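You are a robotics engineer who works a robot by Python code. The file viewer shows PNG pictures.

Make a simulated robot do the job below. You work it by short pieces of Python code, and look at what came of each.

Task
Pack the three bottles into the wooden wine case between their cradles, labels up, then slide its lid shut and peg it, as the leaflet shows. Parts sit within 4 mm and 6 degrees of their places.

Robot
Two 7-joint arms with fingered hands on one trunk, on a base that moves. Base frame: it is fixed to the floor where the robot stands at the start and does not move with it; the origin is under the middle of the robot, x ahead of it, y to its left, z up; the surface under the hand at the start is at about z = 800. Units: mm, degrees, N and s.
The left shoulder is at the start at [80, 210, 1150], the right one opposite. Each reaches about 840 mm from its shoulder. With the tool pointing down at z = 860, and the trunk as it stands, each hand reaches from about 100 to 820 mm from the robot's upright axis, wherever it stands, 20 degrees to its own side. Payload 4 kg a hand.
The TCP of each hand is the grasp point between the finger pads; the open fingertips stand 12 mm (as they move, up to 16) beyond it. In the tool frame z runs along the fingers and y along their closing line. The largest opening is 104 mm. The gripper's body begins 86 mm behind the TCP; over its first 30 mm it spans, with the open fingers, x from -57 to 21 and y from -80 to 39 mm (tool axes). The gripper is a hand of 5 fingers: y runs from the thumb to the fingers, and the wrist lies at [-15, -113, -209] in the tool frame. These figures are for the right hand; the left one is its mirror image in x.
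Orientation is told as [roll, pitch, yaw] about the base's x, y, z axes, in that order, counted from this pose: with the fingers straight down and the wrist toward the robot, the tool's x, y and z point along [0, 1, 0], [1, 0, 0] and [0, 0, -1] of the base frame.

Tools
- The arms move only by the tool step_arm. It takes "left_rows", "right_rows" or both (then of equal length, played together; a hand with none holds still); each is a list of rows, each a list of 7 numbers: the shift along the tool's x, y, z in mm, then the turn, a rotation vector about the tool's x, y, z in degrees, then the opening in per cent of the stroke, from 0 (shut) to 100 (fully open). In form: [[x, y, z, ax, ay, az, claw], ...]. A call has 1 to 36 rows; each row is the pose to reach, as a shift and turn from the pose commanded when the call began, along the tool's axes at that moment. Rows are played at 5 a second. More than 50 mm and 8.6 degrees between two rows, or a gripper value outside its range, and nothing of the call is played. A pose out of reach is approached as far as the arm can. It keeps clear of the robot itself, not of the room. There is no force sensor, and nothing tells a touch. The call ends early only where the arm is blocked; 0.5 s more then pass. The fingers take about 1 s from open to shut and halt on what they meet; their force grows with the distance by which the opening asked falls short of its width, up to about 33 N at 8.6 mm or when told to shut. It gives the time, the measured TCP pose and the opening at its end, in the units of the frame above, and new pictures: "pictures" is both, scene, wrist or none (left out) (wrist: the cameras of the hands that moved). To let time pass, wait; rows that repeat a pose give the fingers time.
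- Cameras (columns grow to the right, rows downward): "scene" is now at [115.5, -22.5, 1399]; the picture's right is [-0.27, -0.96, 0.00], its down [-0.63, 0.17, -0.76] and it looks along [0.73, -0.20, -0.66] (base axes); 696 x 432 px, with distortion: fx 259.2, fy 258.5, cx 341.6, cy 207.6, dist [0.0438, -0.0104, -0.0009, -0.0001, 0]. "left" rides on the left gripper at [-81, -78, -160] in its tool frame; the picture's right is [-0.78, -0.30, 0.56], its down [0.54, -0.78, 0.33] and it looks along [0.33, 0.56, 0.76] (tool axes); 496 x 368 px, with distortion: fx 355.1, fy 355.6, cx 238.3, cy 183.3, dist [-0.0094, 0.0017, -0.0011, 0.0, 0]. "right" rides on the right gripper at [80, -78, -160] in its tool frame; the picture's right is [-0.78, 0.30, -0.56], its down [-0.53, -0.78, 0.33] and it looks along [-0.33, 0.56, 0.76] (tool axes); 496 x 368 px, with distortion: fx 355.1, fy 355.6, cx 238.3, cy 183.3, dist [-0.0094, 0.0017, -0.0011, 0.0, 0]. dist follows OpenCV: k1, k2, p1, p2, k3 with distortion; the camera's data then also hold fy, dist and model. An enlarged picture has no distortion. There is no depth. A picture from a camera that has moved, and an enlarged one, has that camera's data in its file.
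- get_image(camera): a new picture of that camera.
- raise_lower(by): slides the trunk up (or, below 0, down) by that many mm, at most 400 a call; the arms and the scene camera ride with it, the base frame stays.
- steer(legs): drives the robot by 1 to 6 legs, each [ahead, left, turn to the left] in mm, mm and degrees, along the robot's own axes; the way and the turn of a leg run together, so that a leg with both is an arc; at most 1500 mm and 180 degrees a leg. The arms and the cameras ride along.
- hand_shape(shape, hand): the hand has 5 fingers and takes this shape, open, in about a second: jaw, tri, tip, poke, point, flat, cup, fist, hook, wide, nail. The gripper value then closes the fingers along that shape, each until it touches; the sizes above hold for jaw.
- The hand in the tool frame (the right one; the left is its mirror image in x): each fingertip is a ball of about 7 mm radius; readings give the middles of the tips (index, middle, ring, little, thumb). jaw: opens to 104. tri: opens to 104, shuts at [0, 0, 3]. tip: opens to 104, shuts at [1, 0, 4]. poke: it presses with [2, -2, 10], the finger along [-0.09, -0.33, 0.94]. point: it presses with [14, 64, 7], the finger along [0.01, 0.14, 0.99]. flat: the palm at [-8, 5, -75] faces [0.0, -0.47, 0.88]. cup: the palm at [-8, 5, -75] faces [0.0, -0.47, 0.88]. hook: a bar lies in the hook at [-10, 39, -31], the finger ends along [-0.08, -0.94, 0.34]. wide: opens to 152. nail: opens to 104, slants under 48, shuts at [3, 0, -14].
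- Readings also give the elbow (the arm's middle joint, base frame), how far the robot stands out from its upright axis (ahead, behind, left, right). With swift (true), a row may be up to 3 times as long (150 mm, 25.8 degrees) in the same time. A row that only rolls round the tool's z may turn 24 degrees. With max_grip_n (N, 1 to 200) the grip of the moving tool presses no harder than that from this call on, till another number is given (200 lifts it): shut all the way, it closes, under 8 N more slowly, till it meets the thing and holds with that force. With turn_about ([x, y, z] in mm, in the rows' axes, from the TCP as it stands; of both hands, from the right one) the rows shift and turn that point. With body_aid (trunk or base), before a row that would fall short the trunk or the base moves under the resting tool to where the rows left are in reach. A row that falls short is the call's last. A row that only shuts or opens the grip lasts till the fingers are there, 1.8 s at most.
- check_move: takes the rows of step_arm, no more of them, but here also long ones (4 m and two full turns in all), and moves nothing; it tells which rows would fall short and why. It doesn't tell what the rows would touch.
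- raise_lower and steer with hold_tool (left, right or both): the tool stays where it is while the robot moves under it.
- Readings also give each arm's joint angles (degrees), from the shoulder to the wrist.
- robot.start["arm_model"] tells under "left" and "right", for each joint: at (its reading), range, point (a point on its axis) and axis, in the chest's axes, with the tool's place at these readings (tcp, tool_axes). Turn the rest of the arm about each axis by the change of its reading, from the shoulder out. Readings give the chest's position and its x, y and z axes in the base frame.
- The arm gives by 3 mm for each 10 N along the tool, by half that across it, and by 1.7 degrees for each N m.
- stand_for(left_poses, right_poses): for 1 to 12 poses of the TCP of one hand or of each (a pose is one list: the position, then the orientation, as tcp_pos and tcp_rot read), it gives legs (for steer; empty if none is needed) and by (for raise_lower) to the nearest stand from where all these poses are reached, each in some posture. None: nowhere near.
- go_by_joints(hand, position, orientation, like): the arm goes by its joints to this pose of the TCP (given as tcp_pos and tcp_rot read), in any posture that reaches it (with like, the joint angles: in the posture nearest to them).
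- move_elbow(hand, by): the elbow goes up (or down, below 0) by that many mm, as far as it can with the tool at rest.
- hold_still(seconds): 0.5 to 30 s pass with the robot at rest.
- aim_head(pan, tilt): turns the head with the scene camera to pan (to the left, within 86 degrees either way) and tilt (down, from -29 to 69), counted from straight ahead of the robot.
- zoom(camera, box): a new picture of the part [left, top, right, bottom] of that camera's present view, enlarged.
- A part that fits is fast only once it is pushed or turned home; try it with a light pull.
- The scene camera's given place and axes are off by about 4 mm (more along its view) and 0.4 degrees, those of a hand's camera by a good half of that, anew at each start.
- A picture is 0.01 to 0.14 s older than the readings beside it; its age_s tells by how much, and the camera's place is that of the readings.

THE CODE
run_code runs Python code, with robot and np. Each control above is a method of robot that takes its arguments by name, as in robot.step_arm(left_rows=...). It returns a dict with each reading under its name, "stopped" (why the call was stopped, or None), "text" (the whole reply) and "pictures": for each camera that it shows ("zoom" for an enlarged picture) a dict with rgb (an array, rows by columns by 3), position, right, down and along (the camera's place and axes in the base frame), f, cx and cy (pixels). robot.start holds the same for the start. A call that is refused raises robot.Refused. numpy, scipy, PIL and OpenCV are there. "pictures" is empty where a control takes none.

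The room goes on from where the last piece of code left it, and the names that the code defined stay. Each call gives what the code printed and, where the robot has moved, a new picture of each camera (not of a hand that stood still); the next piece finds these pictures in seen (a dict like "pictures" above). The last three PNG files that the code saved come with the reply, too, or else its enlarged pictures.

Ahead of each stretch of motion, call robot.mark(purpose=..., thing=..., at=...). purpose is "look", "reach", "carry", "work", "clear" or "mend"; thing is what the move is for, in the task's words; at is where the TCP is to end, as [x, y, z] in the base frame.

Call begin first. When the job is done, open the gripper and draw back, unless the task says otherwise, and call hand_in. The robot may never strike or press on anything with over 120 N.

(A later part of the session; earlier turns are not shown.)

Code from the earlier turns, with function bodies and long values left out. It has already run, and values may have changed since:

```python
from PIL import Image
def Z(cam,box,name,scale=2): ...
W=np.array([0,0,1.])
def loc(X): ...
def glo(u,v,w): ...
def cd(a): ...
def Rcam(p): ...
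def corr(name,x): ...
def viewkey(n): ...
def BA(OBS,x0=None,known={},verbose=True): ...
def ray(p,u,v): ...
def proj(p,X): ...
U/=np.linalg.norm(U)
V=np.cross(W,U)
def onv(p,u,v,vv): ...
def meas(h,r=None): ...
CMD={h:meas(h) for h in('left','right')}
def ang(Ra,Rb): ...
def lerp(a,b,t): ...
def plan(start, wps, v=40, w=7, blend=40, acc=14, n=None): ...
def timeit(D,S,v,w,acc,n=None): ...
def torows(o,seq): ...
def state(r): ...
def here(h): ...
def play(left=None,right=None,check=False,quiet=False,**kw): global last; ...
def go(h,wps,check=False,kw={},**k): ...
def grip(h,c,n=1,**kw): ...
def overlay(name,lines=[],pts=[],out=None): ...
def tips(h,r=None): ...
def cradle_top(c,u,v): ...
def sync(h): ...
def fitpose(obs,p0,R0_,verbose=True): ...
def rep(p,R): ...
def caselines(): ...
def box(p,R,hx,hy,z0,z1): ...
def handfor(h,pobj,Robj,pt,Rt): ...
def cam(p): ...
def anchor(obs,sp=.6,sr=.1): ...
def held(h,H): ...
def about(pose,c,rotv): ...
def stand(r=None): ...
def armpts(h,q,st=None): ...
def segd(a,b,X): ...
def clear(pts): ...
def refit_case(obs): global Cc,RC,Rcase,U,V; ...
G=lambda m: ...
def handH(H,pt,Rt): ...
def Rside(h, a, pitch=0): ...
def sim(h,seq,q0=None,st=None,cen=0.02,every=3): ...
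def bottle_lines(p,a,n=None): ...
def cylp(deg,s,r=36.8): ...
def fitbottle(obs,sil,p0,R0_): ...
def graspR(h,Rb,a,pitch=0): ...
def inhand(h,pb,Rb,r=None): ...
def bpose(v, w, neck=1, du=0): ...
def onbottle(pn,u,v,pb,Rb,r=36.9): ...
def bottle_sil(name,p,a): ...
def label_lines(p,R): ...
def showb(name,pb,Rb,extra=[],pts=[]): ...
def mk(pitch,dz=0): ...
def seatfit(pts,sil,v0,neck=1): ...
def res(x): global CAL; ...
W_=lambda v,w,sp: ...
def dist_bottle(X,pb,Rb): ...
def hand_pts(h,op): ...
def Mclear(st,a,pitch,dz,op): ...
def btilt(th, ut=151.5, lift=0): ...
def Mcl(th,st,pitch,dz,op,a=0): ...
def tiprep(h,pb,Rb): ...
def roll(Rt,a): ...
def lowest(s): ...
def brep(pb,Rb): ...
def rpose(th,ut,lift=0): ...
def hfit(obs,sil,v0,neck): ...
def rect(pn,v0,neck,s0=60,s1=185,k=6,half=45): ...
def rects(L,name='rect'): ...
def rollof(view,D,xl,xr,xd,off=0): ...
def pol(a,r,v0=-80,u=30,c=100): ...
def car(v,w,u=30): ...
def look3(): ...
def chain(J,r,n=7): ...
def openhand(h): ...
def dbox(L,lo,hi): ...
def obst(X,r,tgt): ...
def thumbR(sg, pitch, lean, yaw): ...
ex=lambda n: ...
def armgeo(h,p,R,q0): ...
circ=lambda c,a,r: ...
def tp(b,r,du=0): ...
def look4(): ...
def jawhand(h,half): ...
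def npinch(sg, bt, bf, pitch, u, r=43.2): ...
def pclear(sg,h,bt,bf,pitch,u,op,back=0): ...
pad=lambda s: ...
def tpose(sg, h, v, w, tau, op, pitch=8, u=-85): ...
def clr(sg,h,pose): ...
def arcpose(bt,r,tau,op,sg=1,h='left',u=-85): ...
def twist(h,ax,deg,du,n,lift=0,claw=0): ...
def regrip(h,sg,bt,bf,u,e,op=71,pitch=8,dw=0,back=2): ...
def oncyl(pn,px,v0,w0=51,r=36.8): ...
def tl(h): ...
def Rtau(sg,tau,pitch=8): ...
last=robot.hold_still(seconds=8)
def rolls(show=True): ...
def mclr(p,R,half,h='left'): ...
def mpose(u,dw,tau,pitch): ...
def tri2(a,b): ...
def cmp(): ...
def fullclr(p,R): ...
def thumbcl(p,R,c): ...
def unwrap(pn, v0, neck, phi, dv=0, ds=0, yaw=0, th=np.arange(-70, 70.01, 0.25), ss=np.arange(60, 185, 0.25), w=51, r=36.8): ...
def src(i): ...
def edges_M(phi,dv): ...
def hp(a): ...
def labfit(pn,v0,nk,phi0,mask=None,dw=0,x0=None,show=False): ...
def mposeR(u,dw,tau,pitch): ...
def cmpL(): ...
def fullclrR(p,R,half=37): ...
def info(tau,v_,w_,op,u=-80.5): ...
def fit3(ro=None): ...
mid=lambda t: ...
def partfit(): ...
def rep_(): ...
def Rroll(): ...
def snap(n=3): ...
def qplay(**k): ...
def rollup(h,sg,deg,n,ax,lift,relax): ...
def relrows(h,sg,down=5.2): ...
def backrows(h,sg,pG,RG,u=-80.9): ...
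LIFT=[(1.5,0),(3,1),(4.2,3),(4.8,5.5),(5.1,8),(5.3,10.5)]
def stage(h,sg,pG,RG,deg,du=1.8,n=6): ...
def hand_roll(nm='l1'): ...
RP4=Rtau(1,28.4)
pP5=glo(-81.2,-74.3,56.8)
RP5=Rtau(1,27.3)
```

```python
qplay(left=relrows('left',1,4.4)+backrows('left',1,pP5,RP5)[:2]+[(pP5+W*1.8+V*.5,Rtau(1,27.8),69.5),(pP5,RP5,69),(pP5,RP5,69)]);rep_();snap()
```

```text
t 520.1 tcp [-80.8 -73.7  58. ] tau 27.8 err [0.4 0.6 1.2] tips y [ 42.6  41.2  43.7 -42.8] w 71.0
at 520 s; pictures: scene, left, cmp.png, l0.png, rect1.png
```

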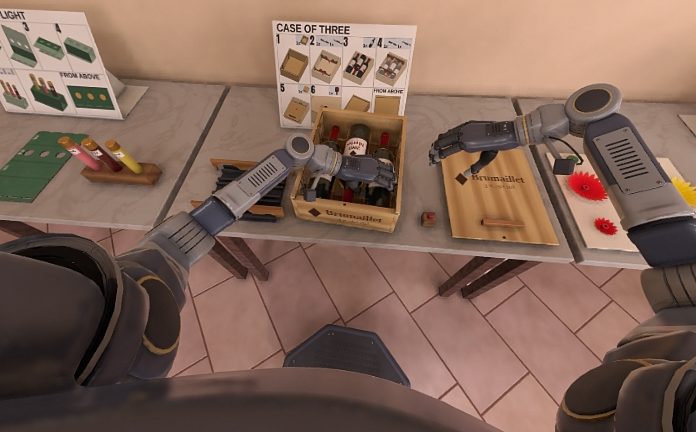

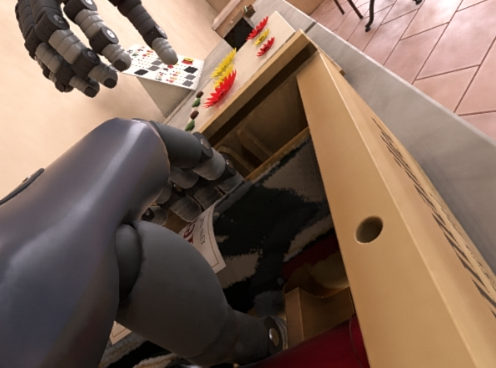

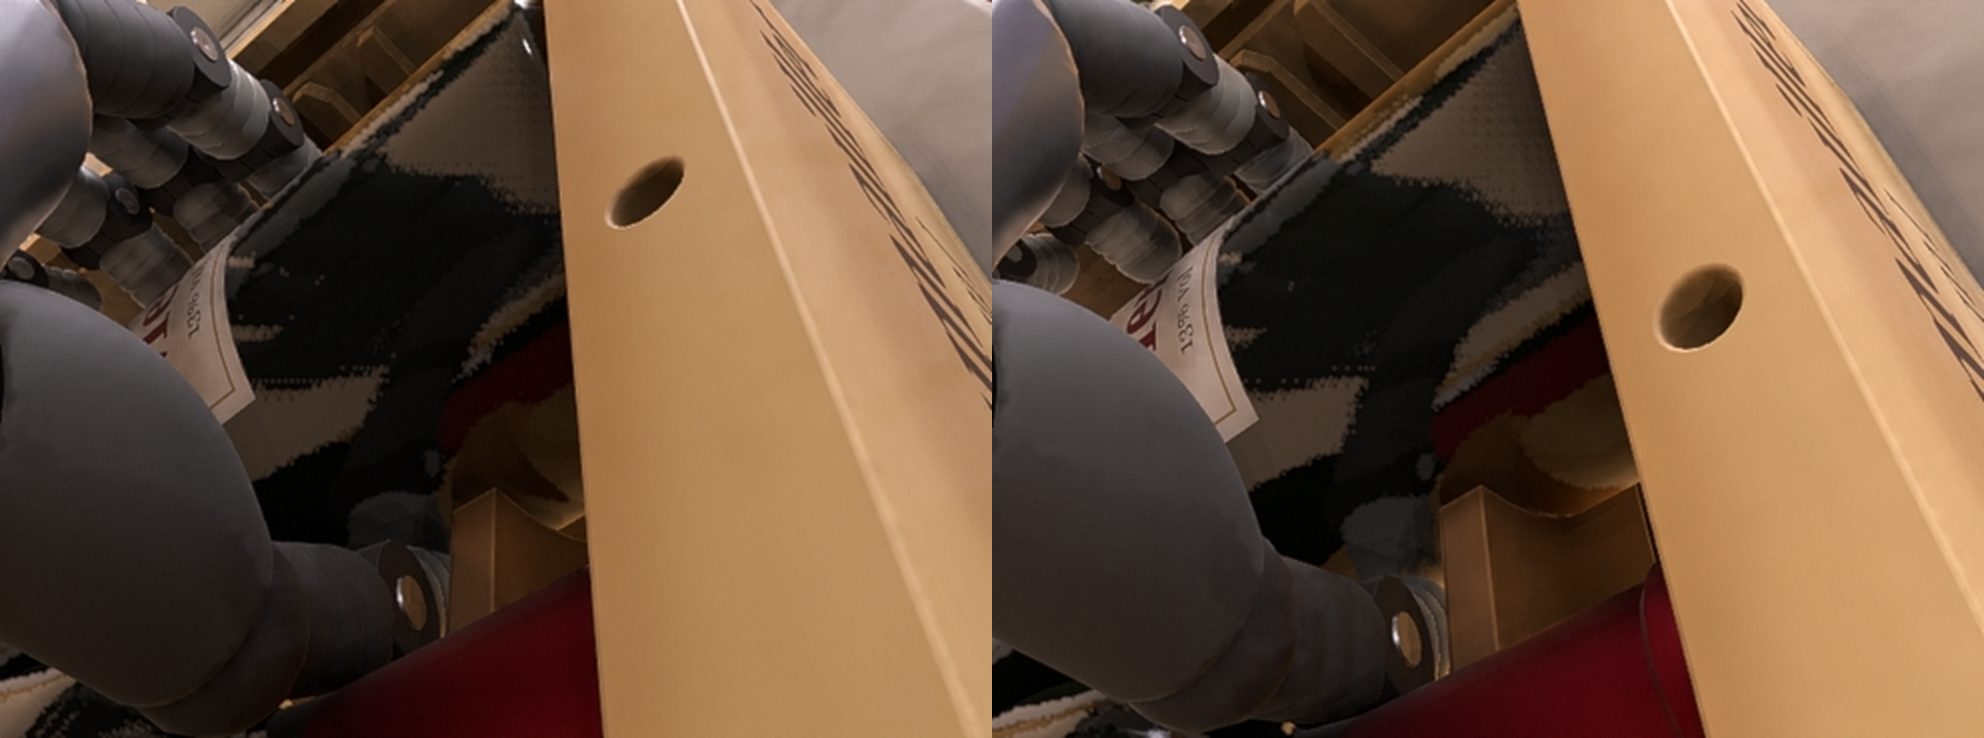

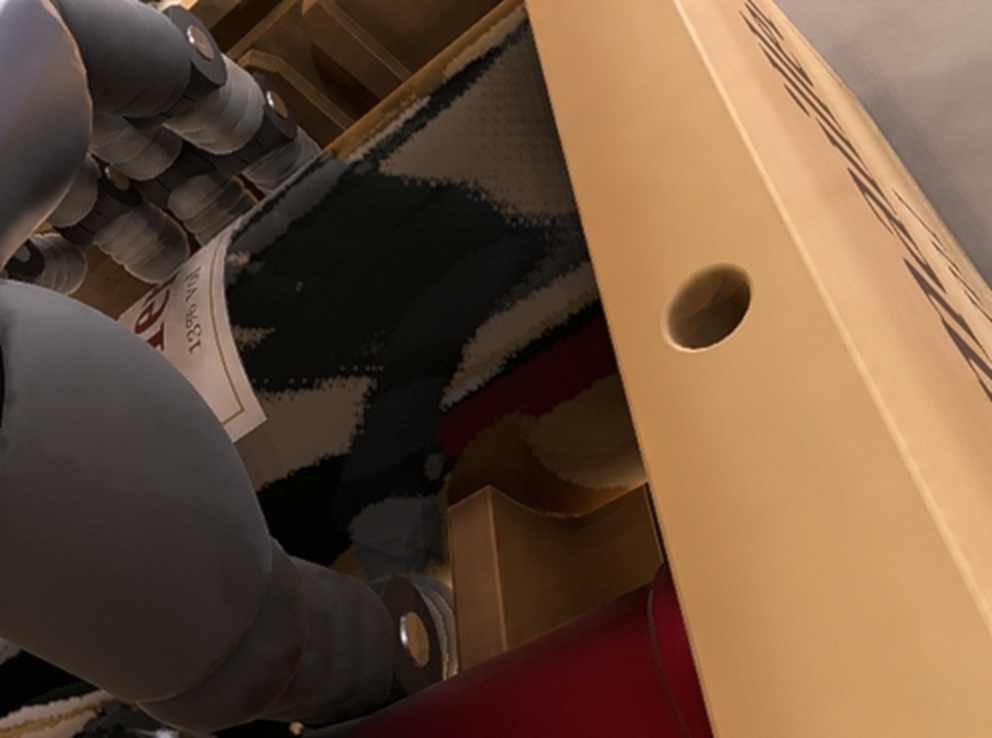

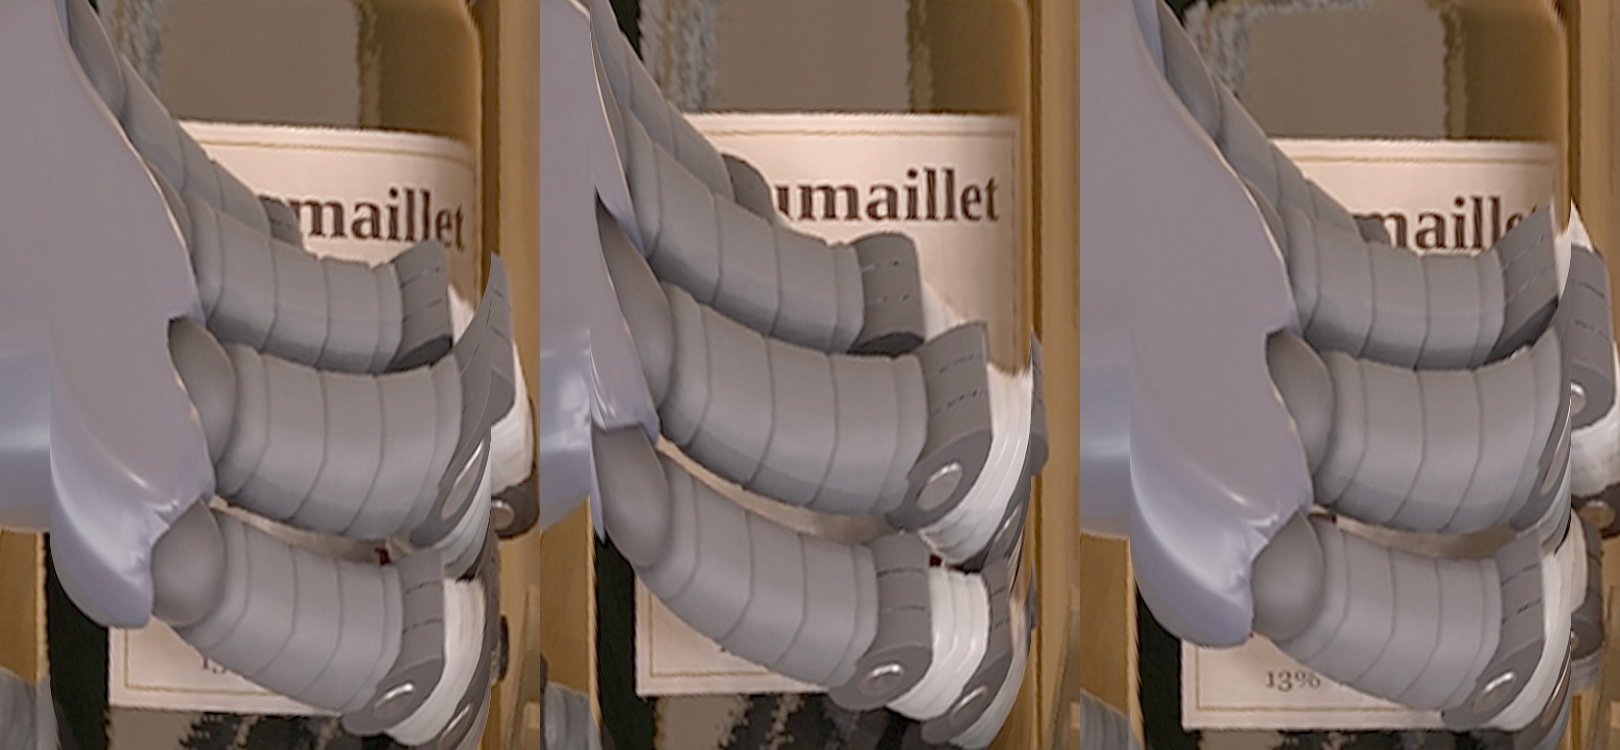

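```python
pP6=glo(-82.3,-75.6,55.0);RP6=Rtau(1,29.3)
robot.mark(purpose="mend",thing="right-hand bottle: roll its label up",at=list(map(float,pP6)))
qplay(left=[(glo(-81.8,-75,56.5),Rtau(1,28.7),69),(pP6,RP6,68),(pP6,RP6,67)]);rep_()
qplay(left=[(pP6,RP6,0)]*4);rep_();snap();pm=loc(meas('left')[0]);print(info(29.3,-pm[1]+.7,pm[2],62))
```

```text
t 521.5 tcp [-80.  -75.2  57.7] tau 29.5 err [2.3 0.4 2.7] tips y [ 42.2  41.2  42.5 -42.8] w 69.6
t 522.6 tcp [-80.  -73.5  56.7] tau 29.3 err [2.3 2.1 1.7] tips y [ 41.5  40.2  38.  -39. ] w 56.0
[ 1.2  4.5 -2.1 -6.8 22.3 35.5]
at 523 s; pictures: scene, left, cmp.png, l0.png, rect1.png
```

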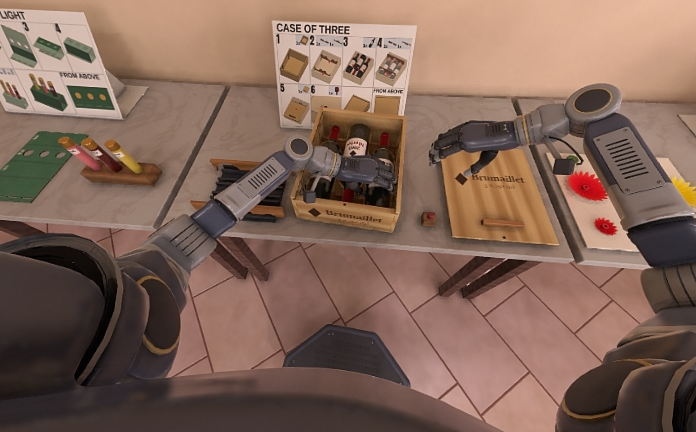

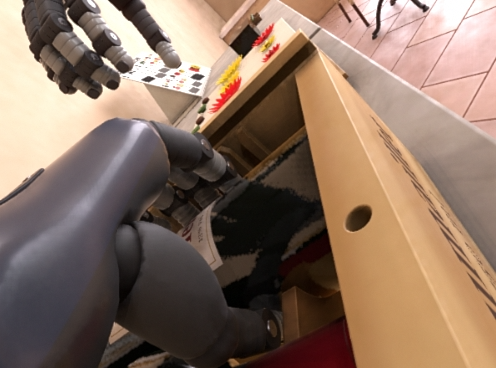

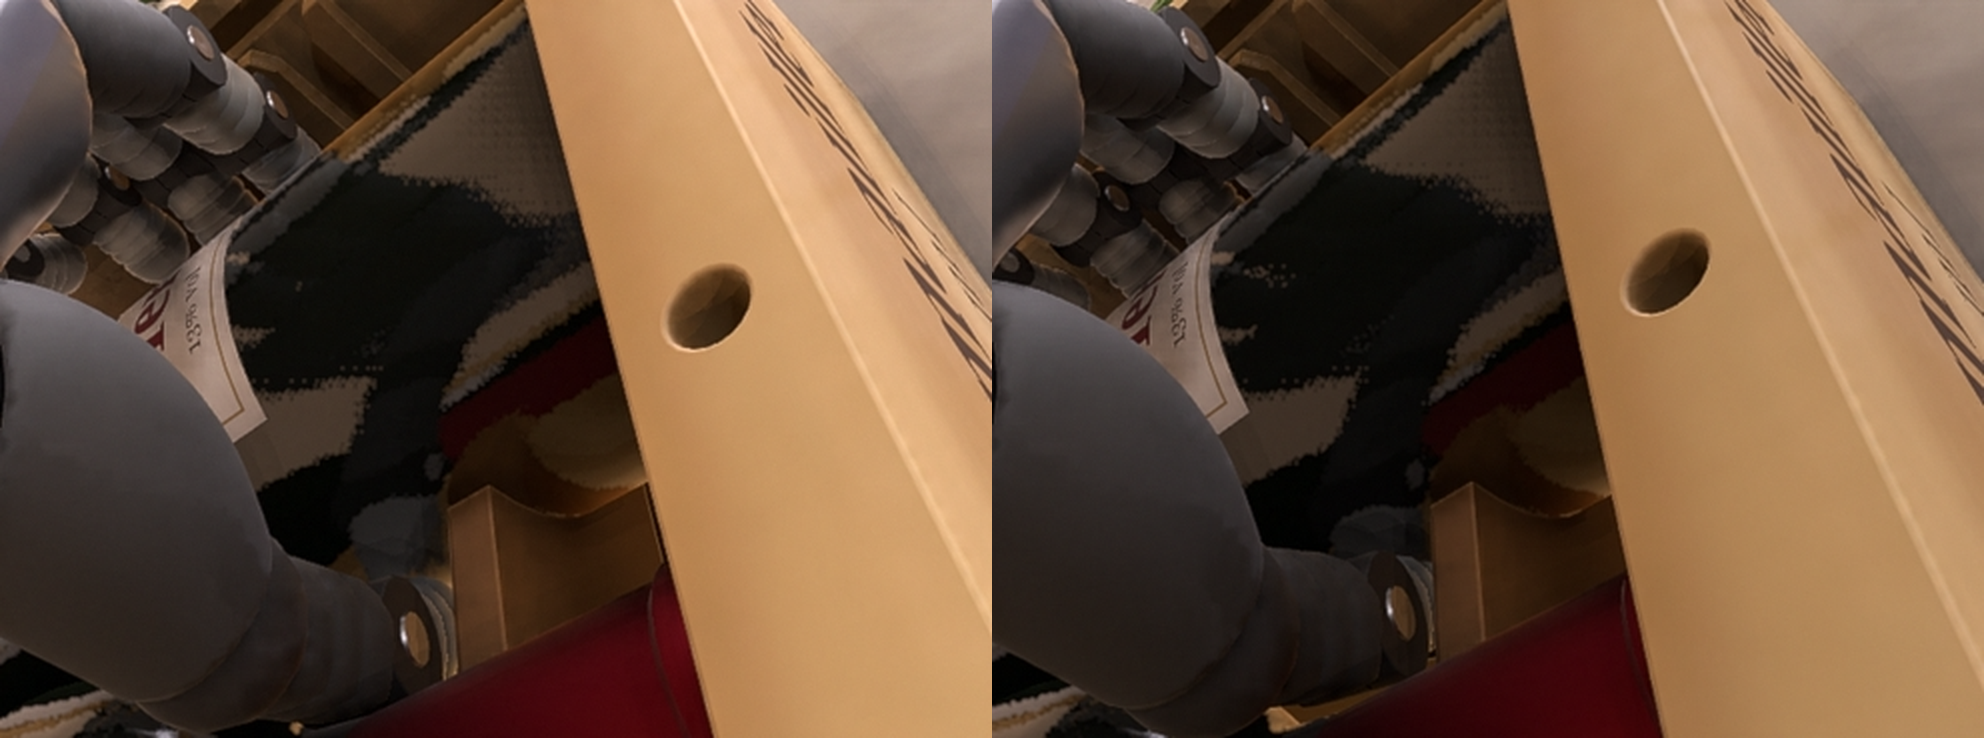

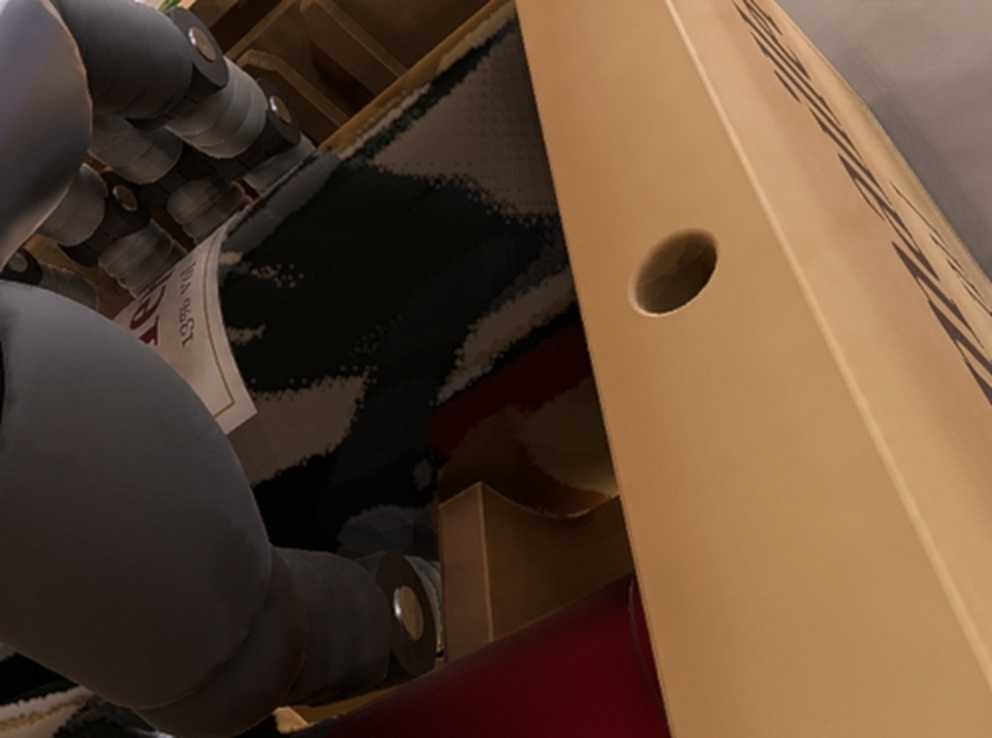

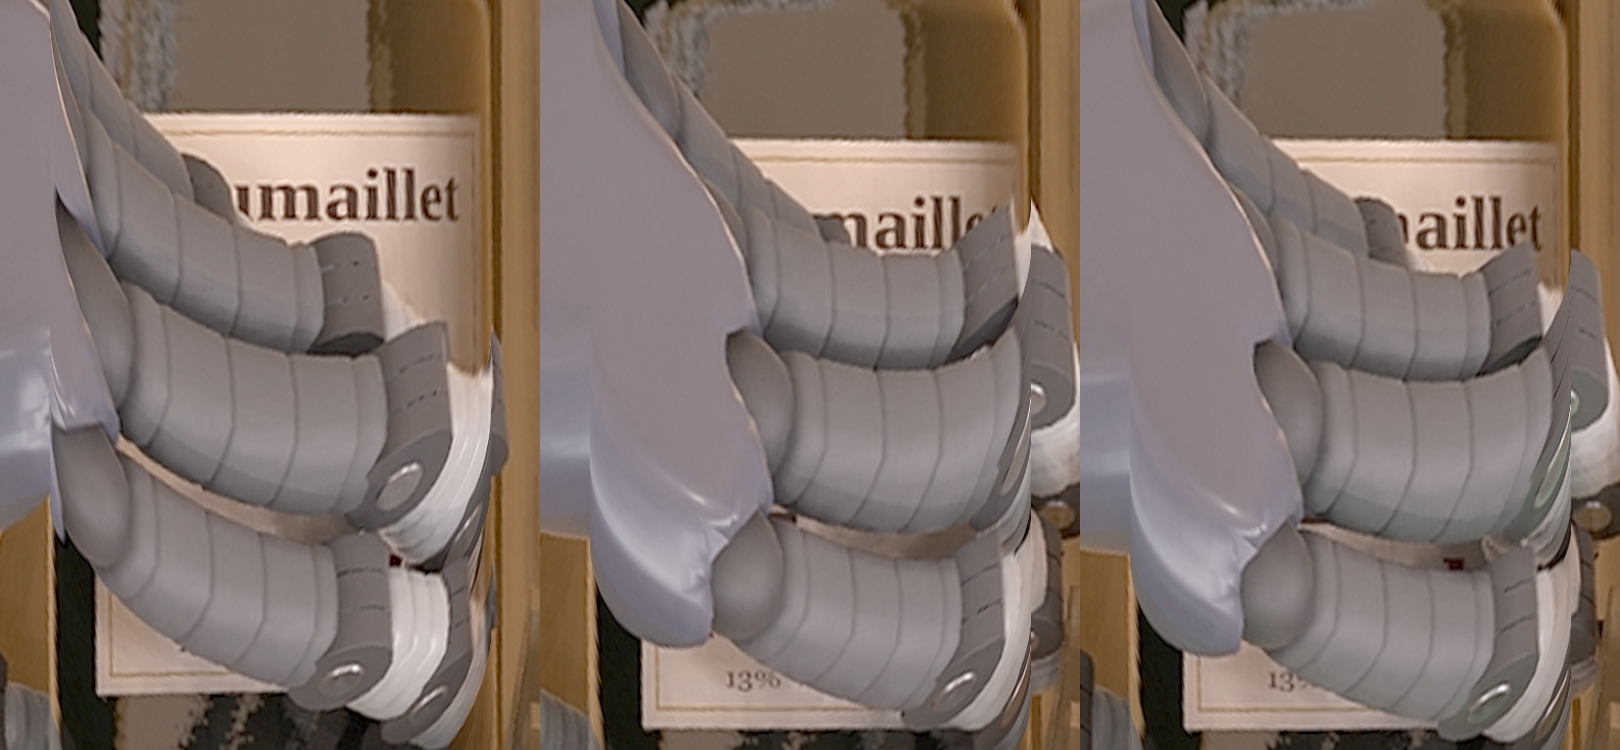

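```python
rows=[(glo(-81.5,-74.2,58),RP6,0),(glo(-80.9,-73.5,61),RP6,0),(glo(-80.5,-73.4,63),RP6,0)]
pa=rows[-1][0];axp=glo(0,-79.3,57.3)
for t in (.15,.4,.68,.9,1):
    p,R=about((pa,RP6),axp,-U*6.2*t);rows.append((p+U*3.0*t,R,0))
qplay(left=rows);rep_();snap();print(fullclr(*meas('left')))
```

```text
t 524.4 tcp [-77.5 -74.   60.5] tau 34.6 err [ 0.  -1.2 -1.8] tips y [ 39.9  39.1  36.4 -38.9] w 53.2
{'M': [1.0, 25.0, 81.4], 'L': 22, 'front': 19, 'side': 7}
at 524 s; pictures: scene, left, cmp.png, l0.png, rect1.png
```

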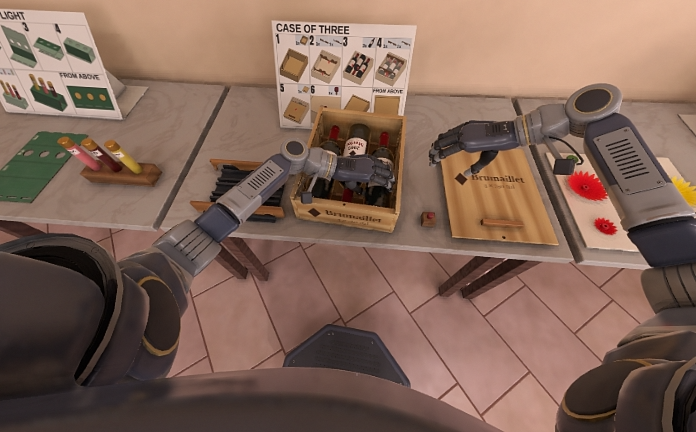

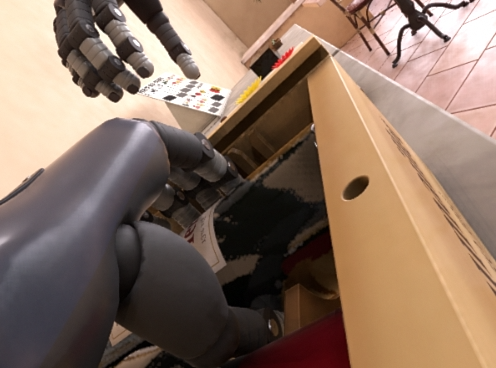

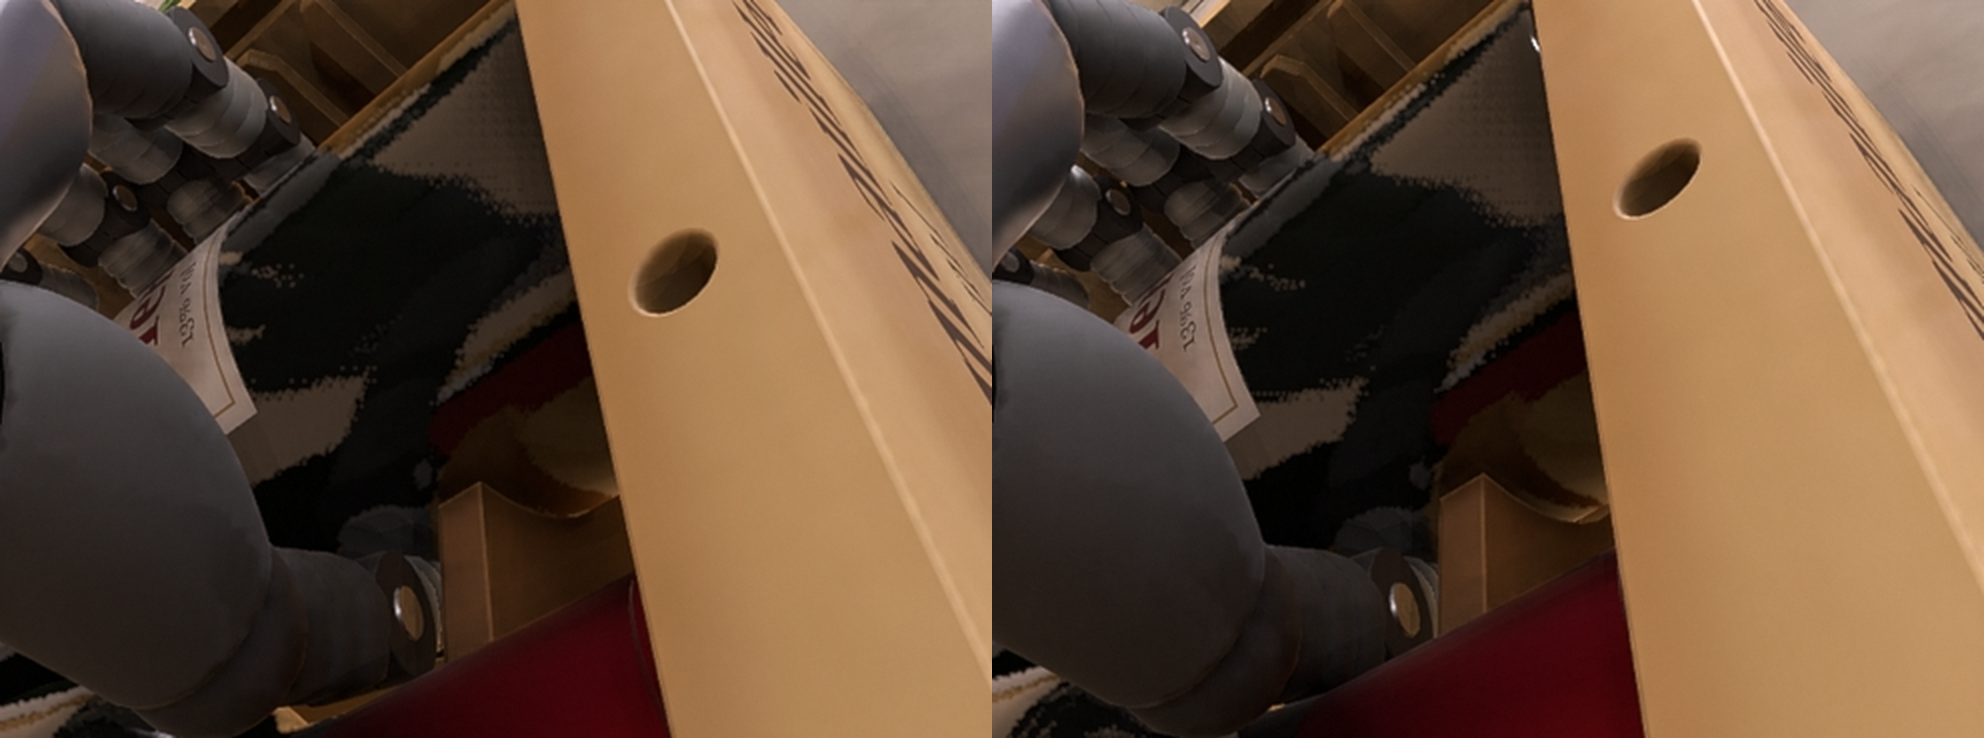

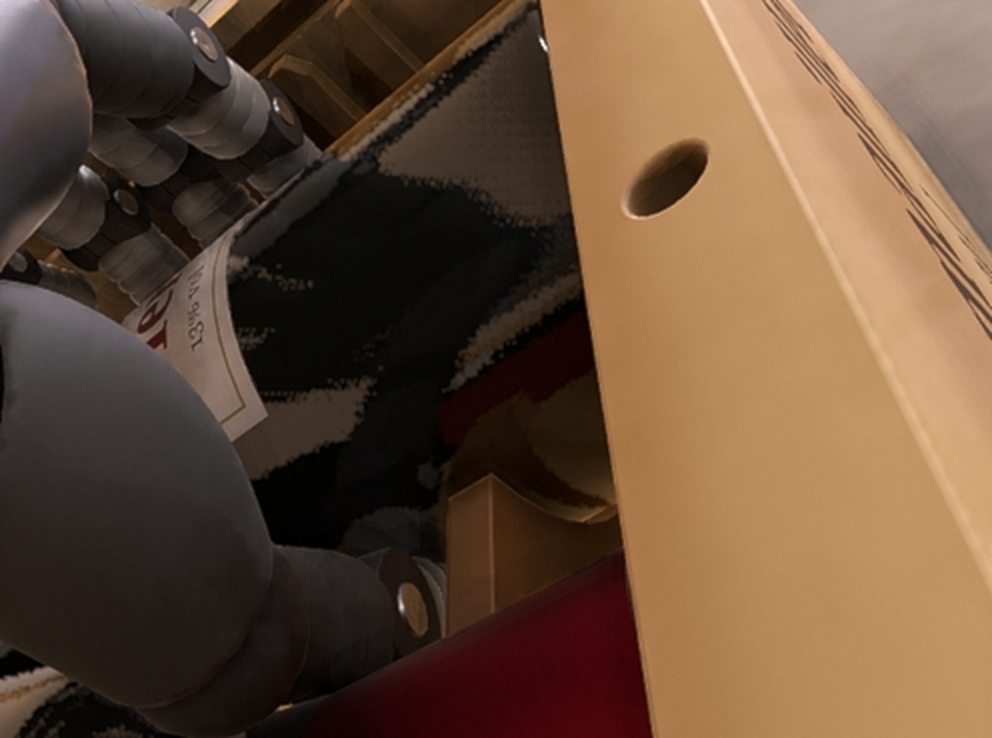

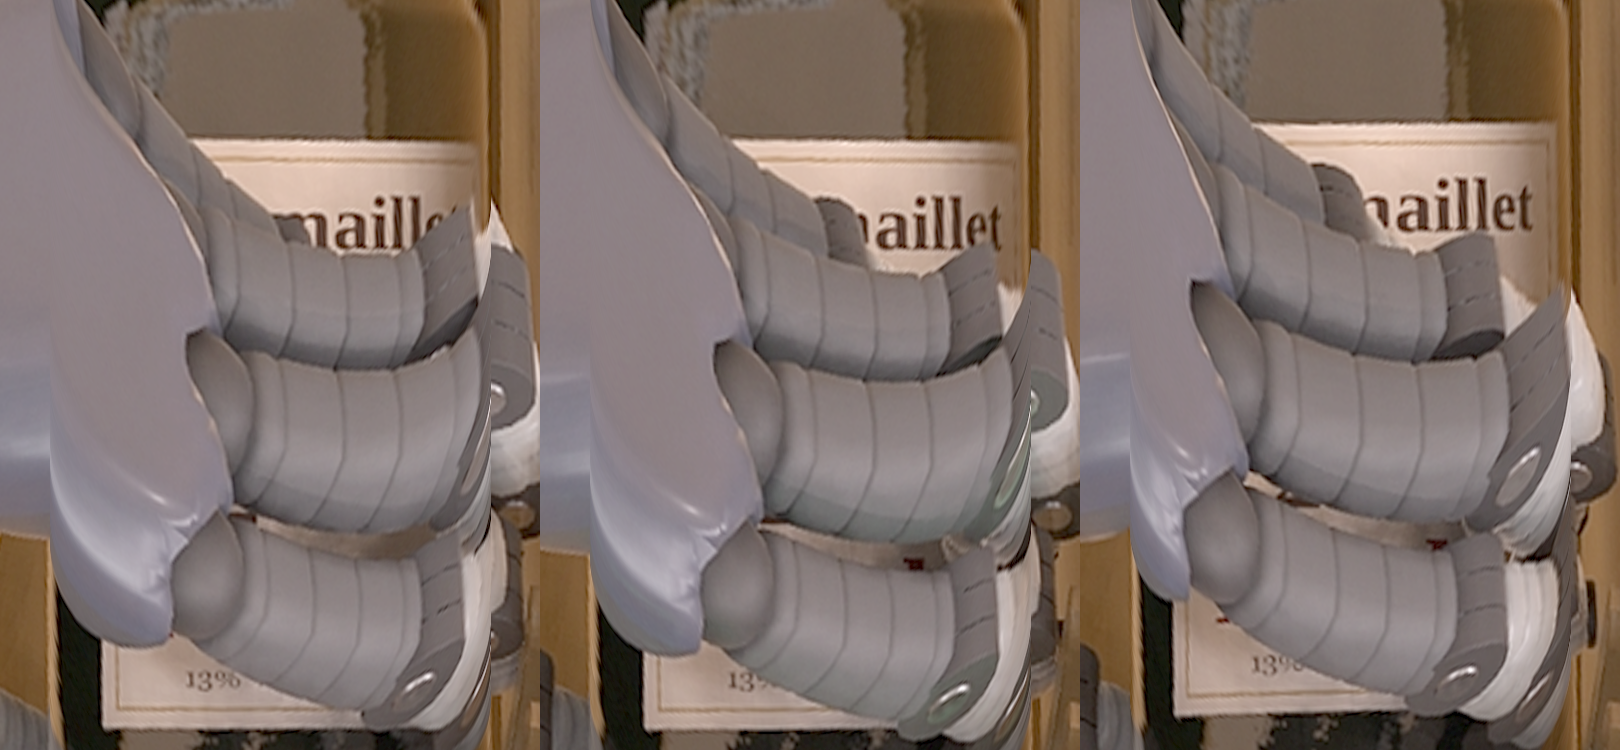

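```python
r=robot.get_image(camera='right');Image.fromarray(r['pictures']['right']['rgb']).resize((992,736)).save('a.png')
Z('scene',[265,125,335,215],'s0')
```

```text
at 524 s; pictures: a.png, s0.png
```

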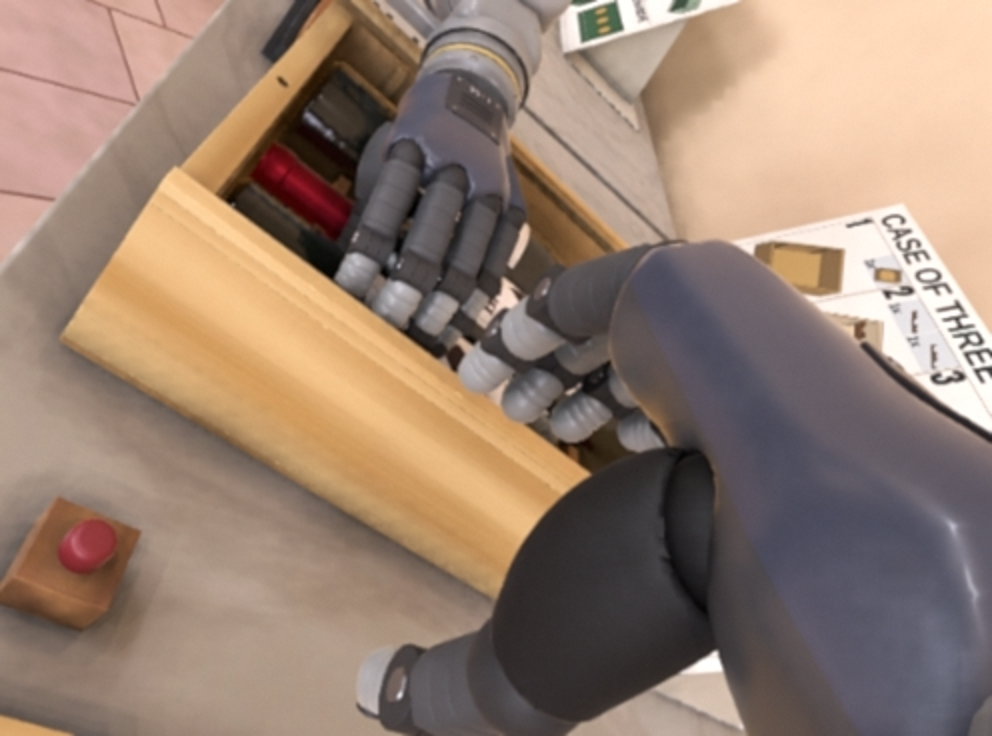

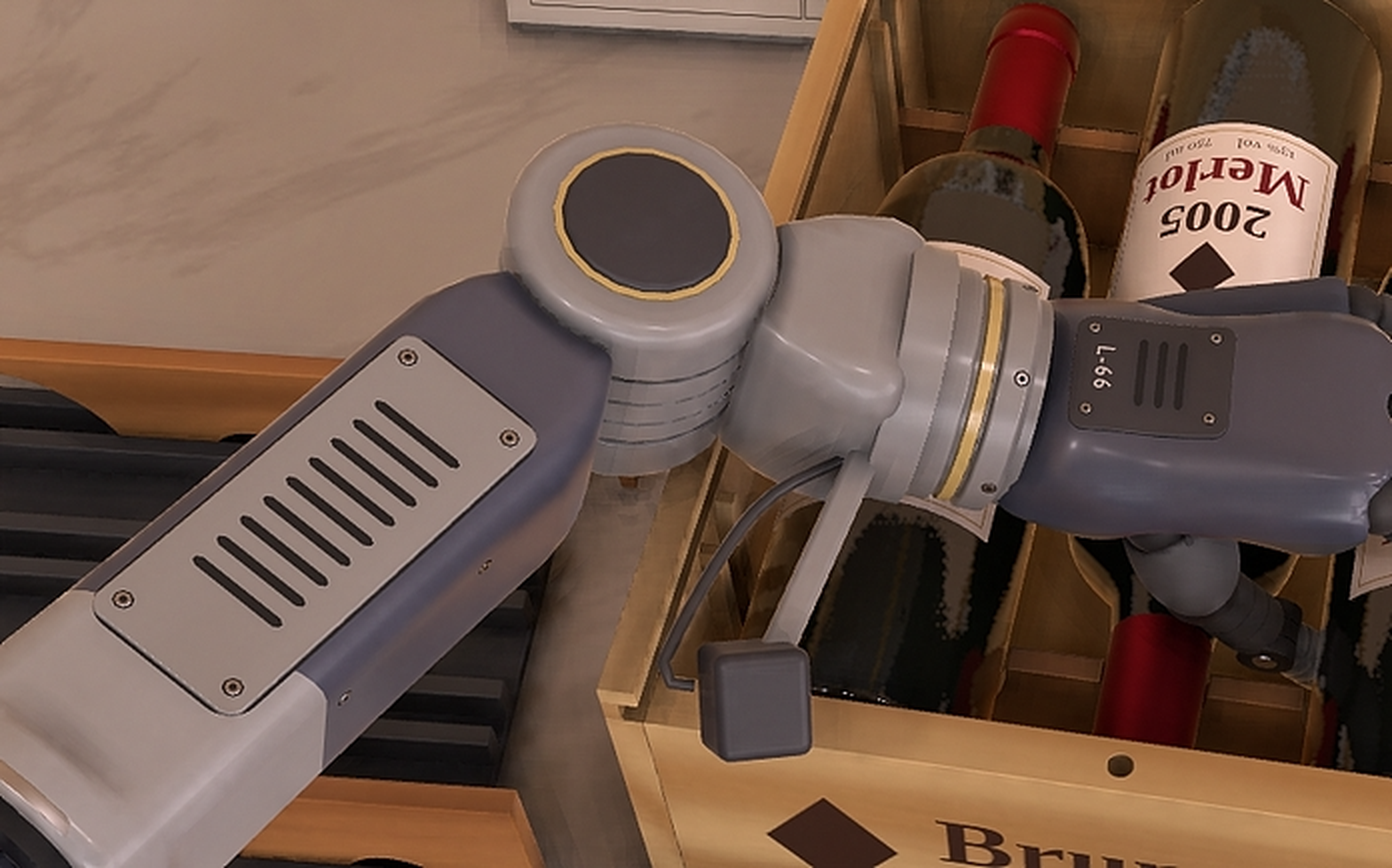

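```python
pa,Ra=CMD['left'];rows=[]
for t in (.4,.8,1):
    p,R=about((pa,Ra),glo(0,-79.3,56),-U*.7*t);rows.append((p-W*5.2*t-V*.5*t,R,0))
qplay(left=rows);rep_();snap();print(fullclr(*meas('left')))
```

```text
t 525.2 tcp [-77.5 -74.1  60.3] tau 34.9 err [ 0.  -0.8  3.3] tips y [ 39.9  39.1  36.4 -38.9] w 53.0
{'M': [0.8, 24.4, 81.0], 'L': 21, 'front': 18, 'side': 6}
at 525 s; pictures: scene, cmp.png, l0.png, rect1.png
```

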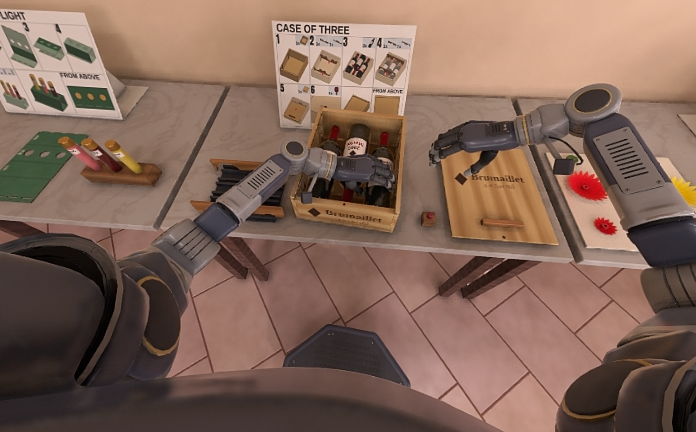

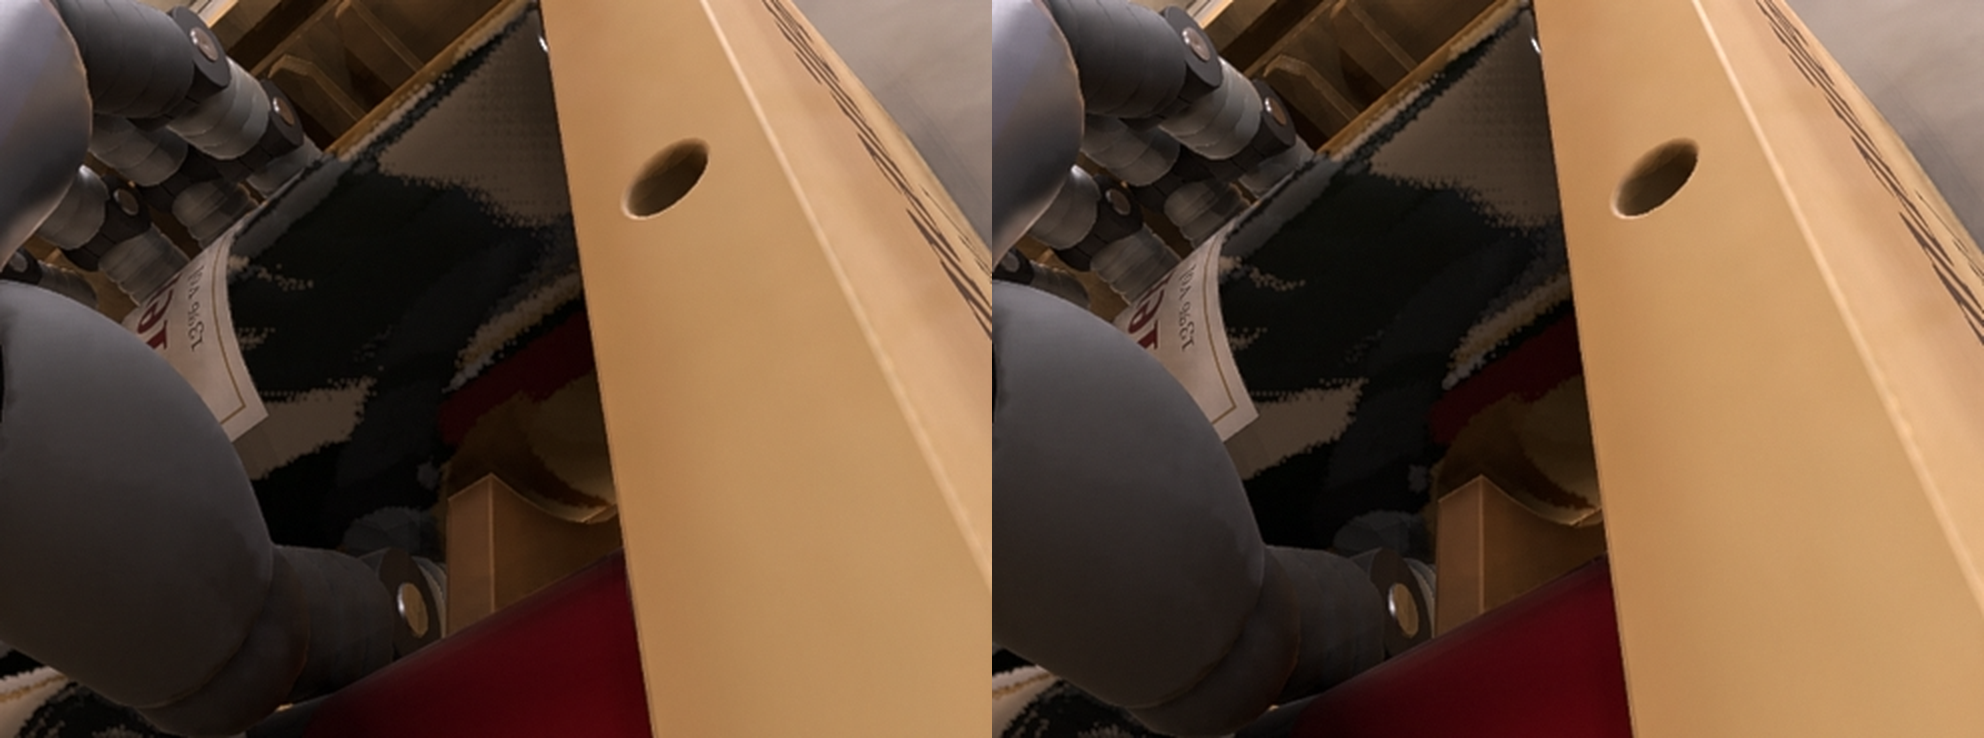

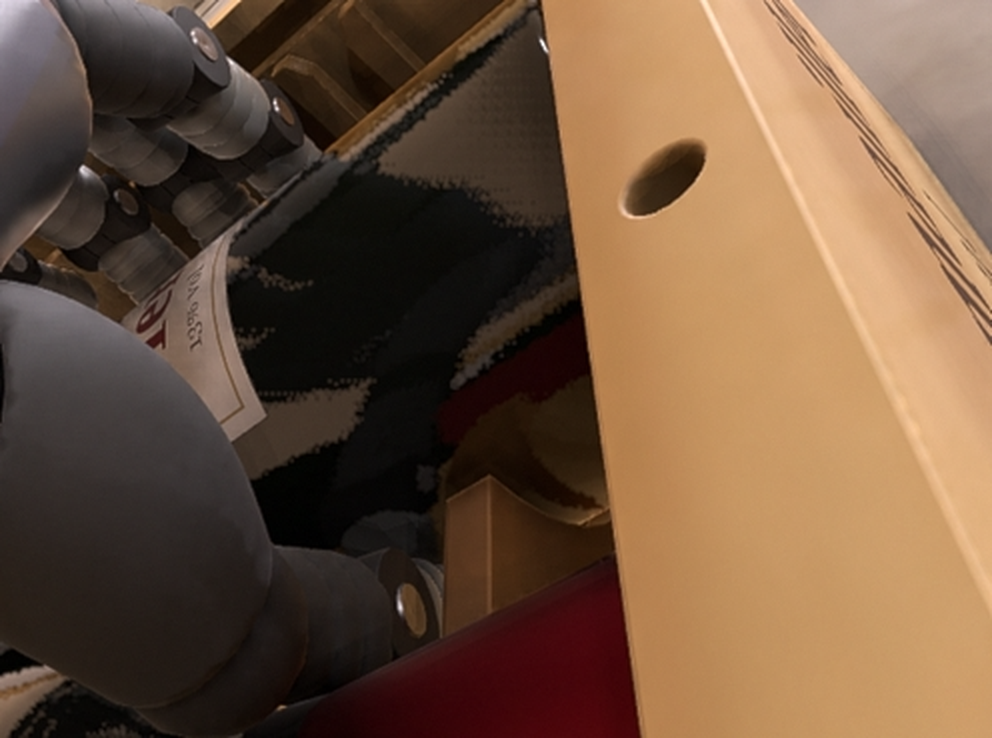

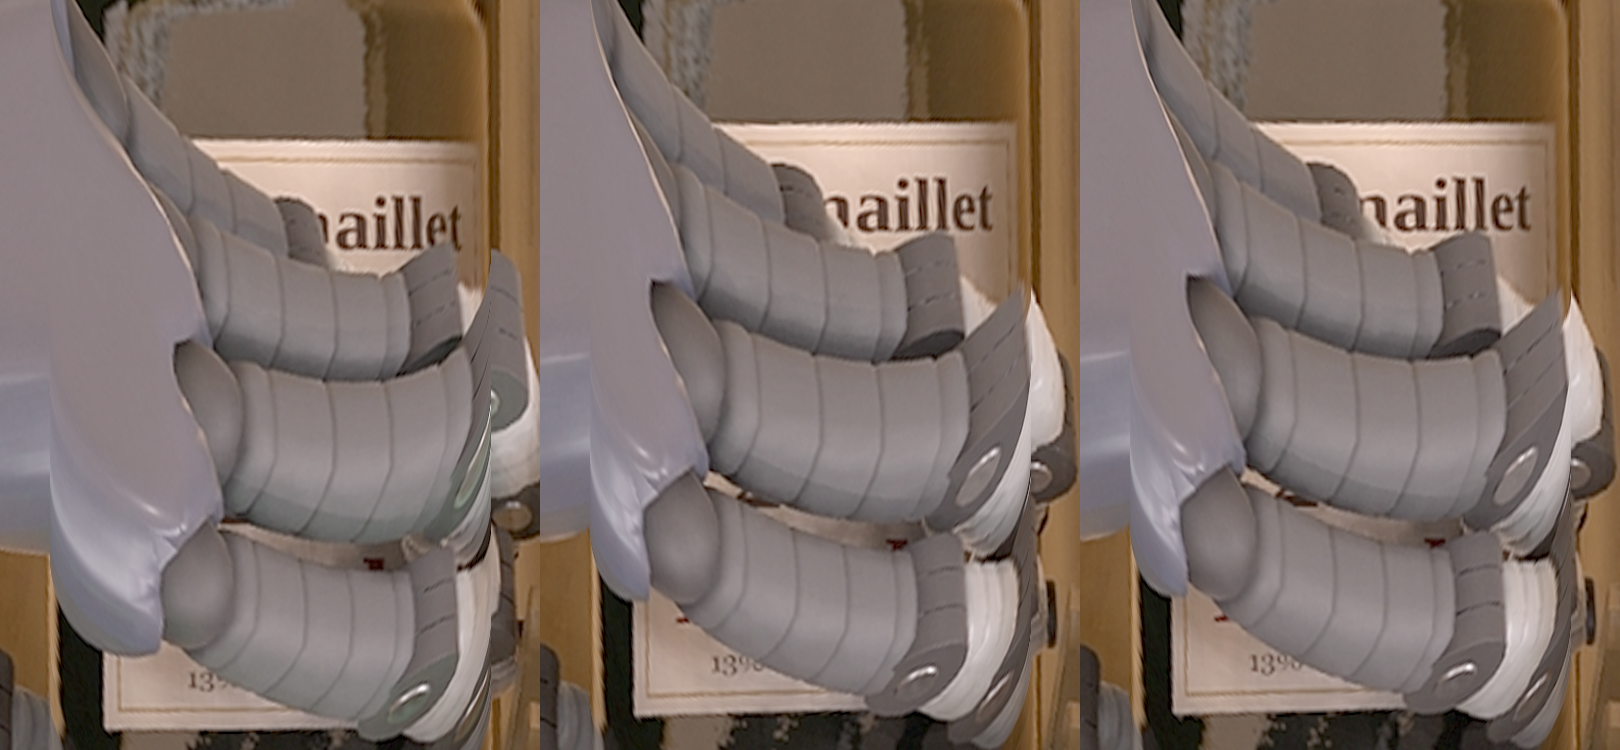

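```python
pa,Ra=CMD['left'];y=Ra[:,1]
pP7=glo(-81.5,-75.6,55.0)
rows=[(pa+W*1.0+y*1.2,Ra,66),(pa+W*1.5+y*3,Ra,70),(glo(-79.5,-74.6,61),Rtau(1,32.5),71)]
qplay(left=rows);rep_();snap()
```

```text
t 526.3 tcp [-78.5 -75.6  58.1] tau 32.5 err [ 1.  -1.  -2.9] tips y [ 43.8  42.8  44.5 -44.3] w 76.2
at 526 s; pictures: scene, left, cmp.png, l0.png, rect1.png
```

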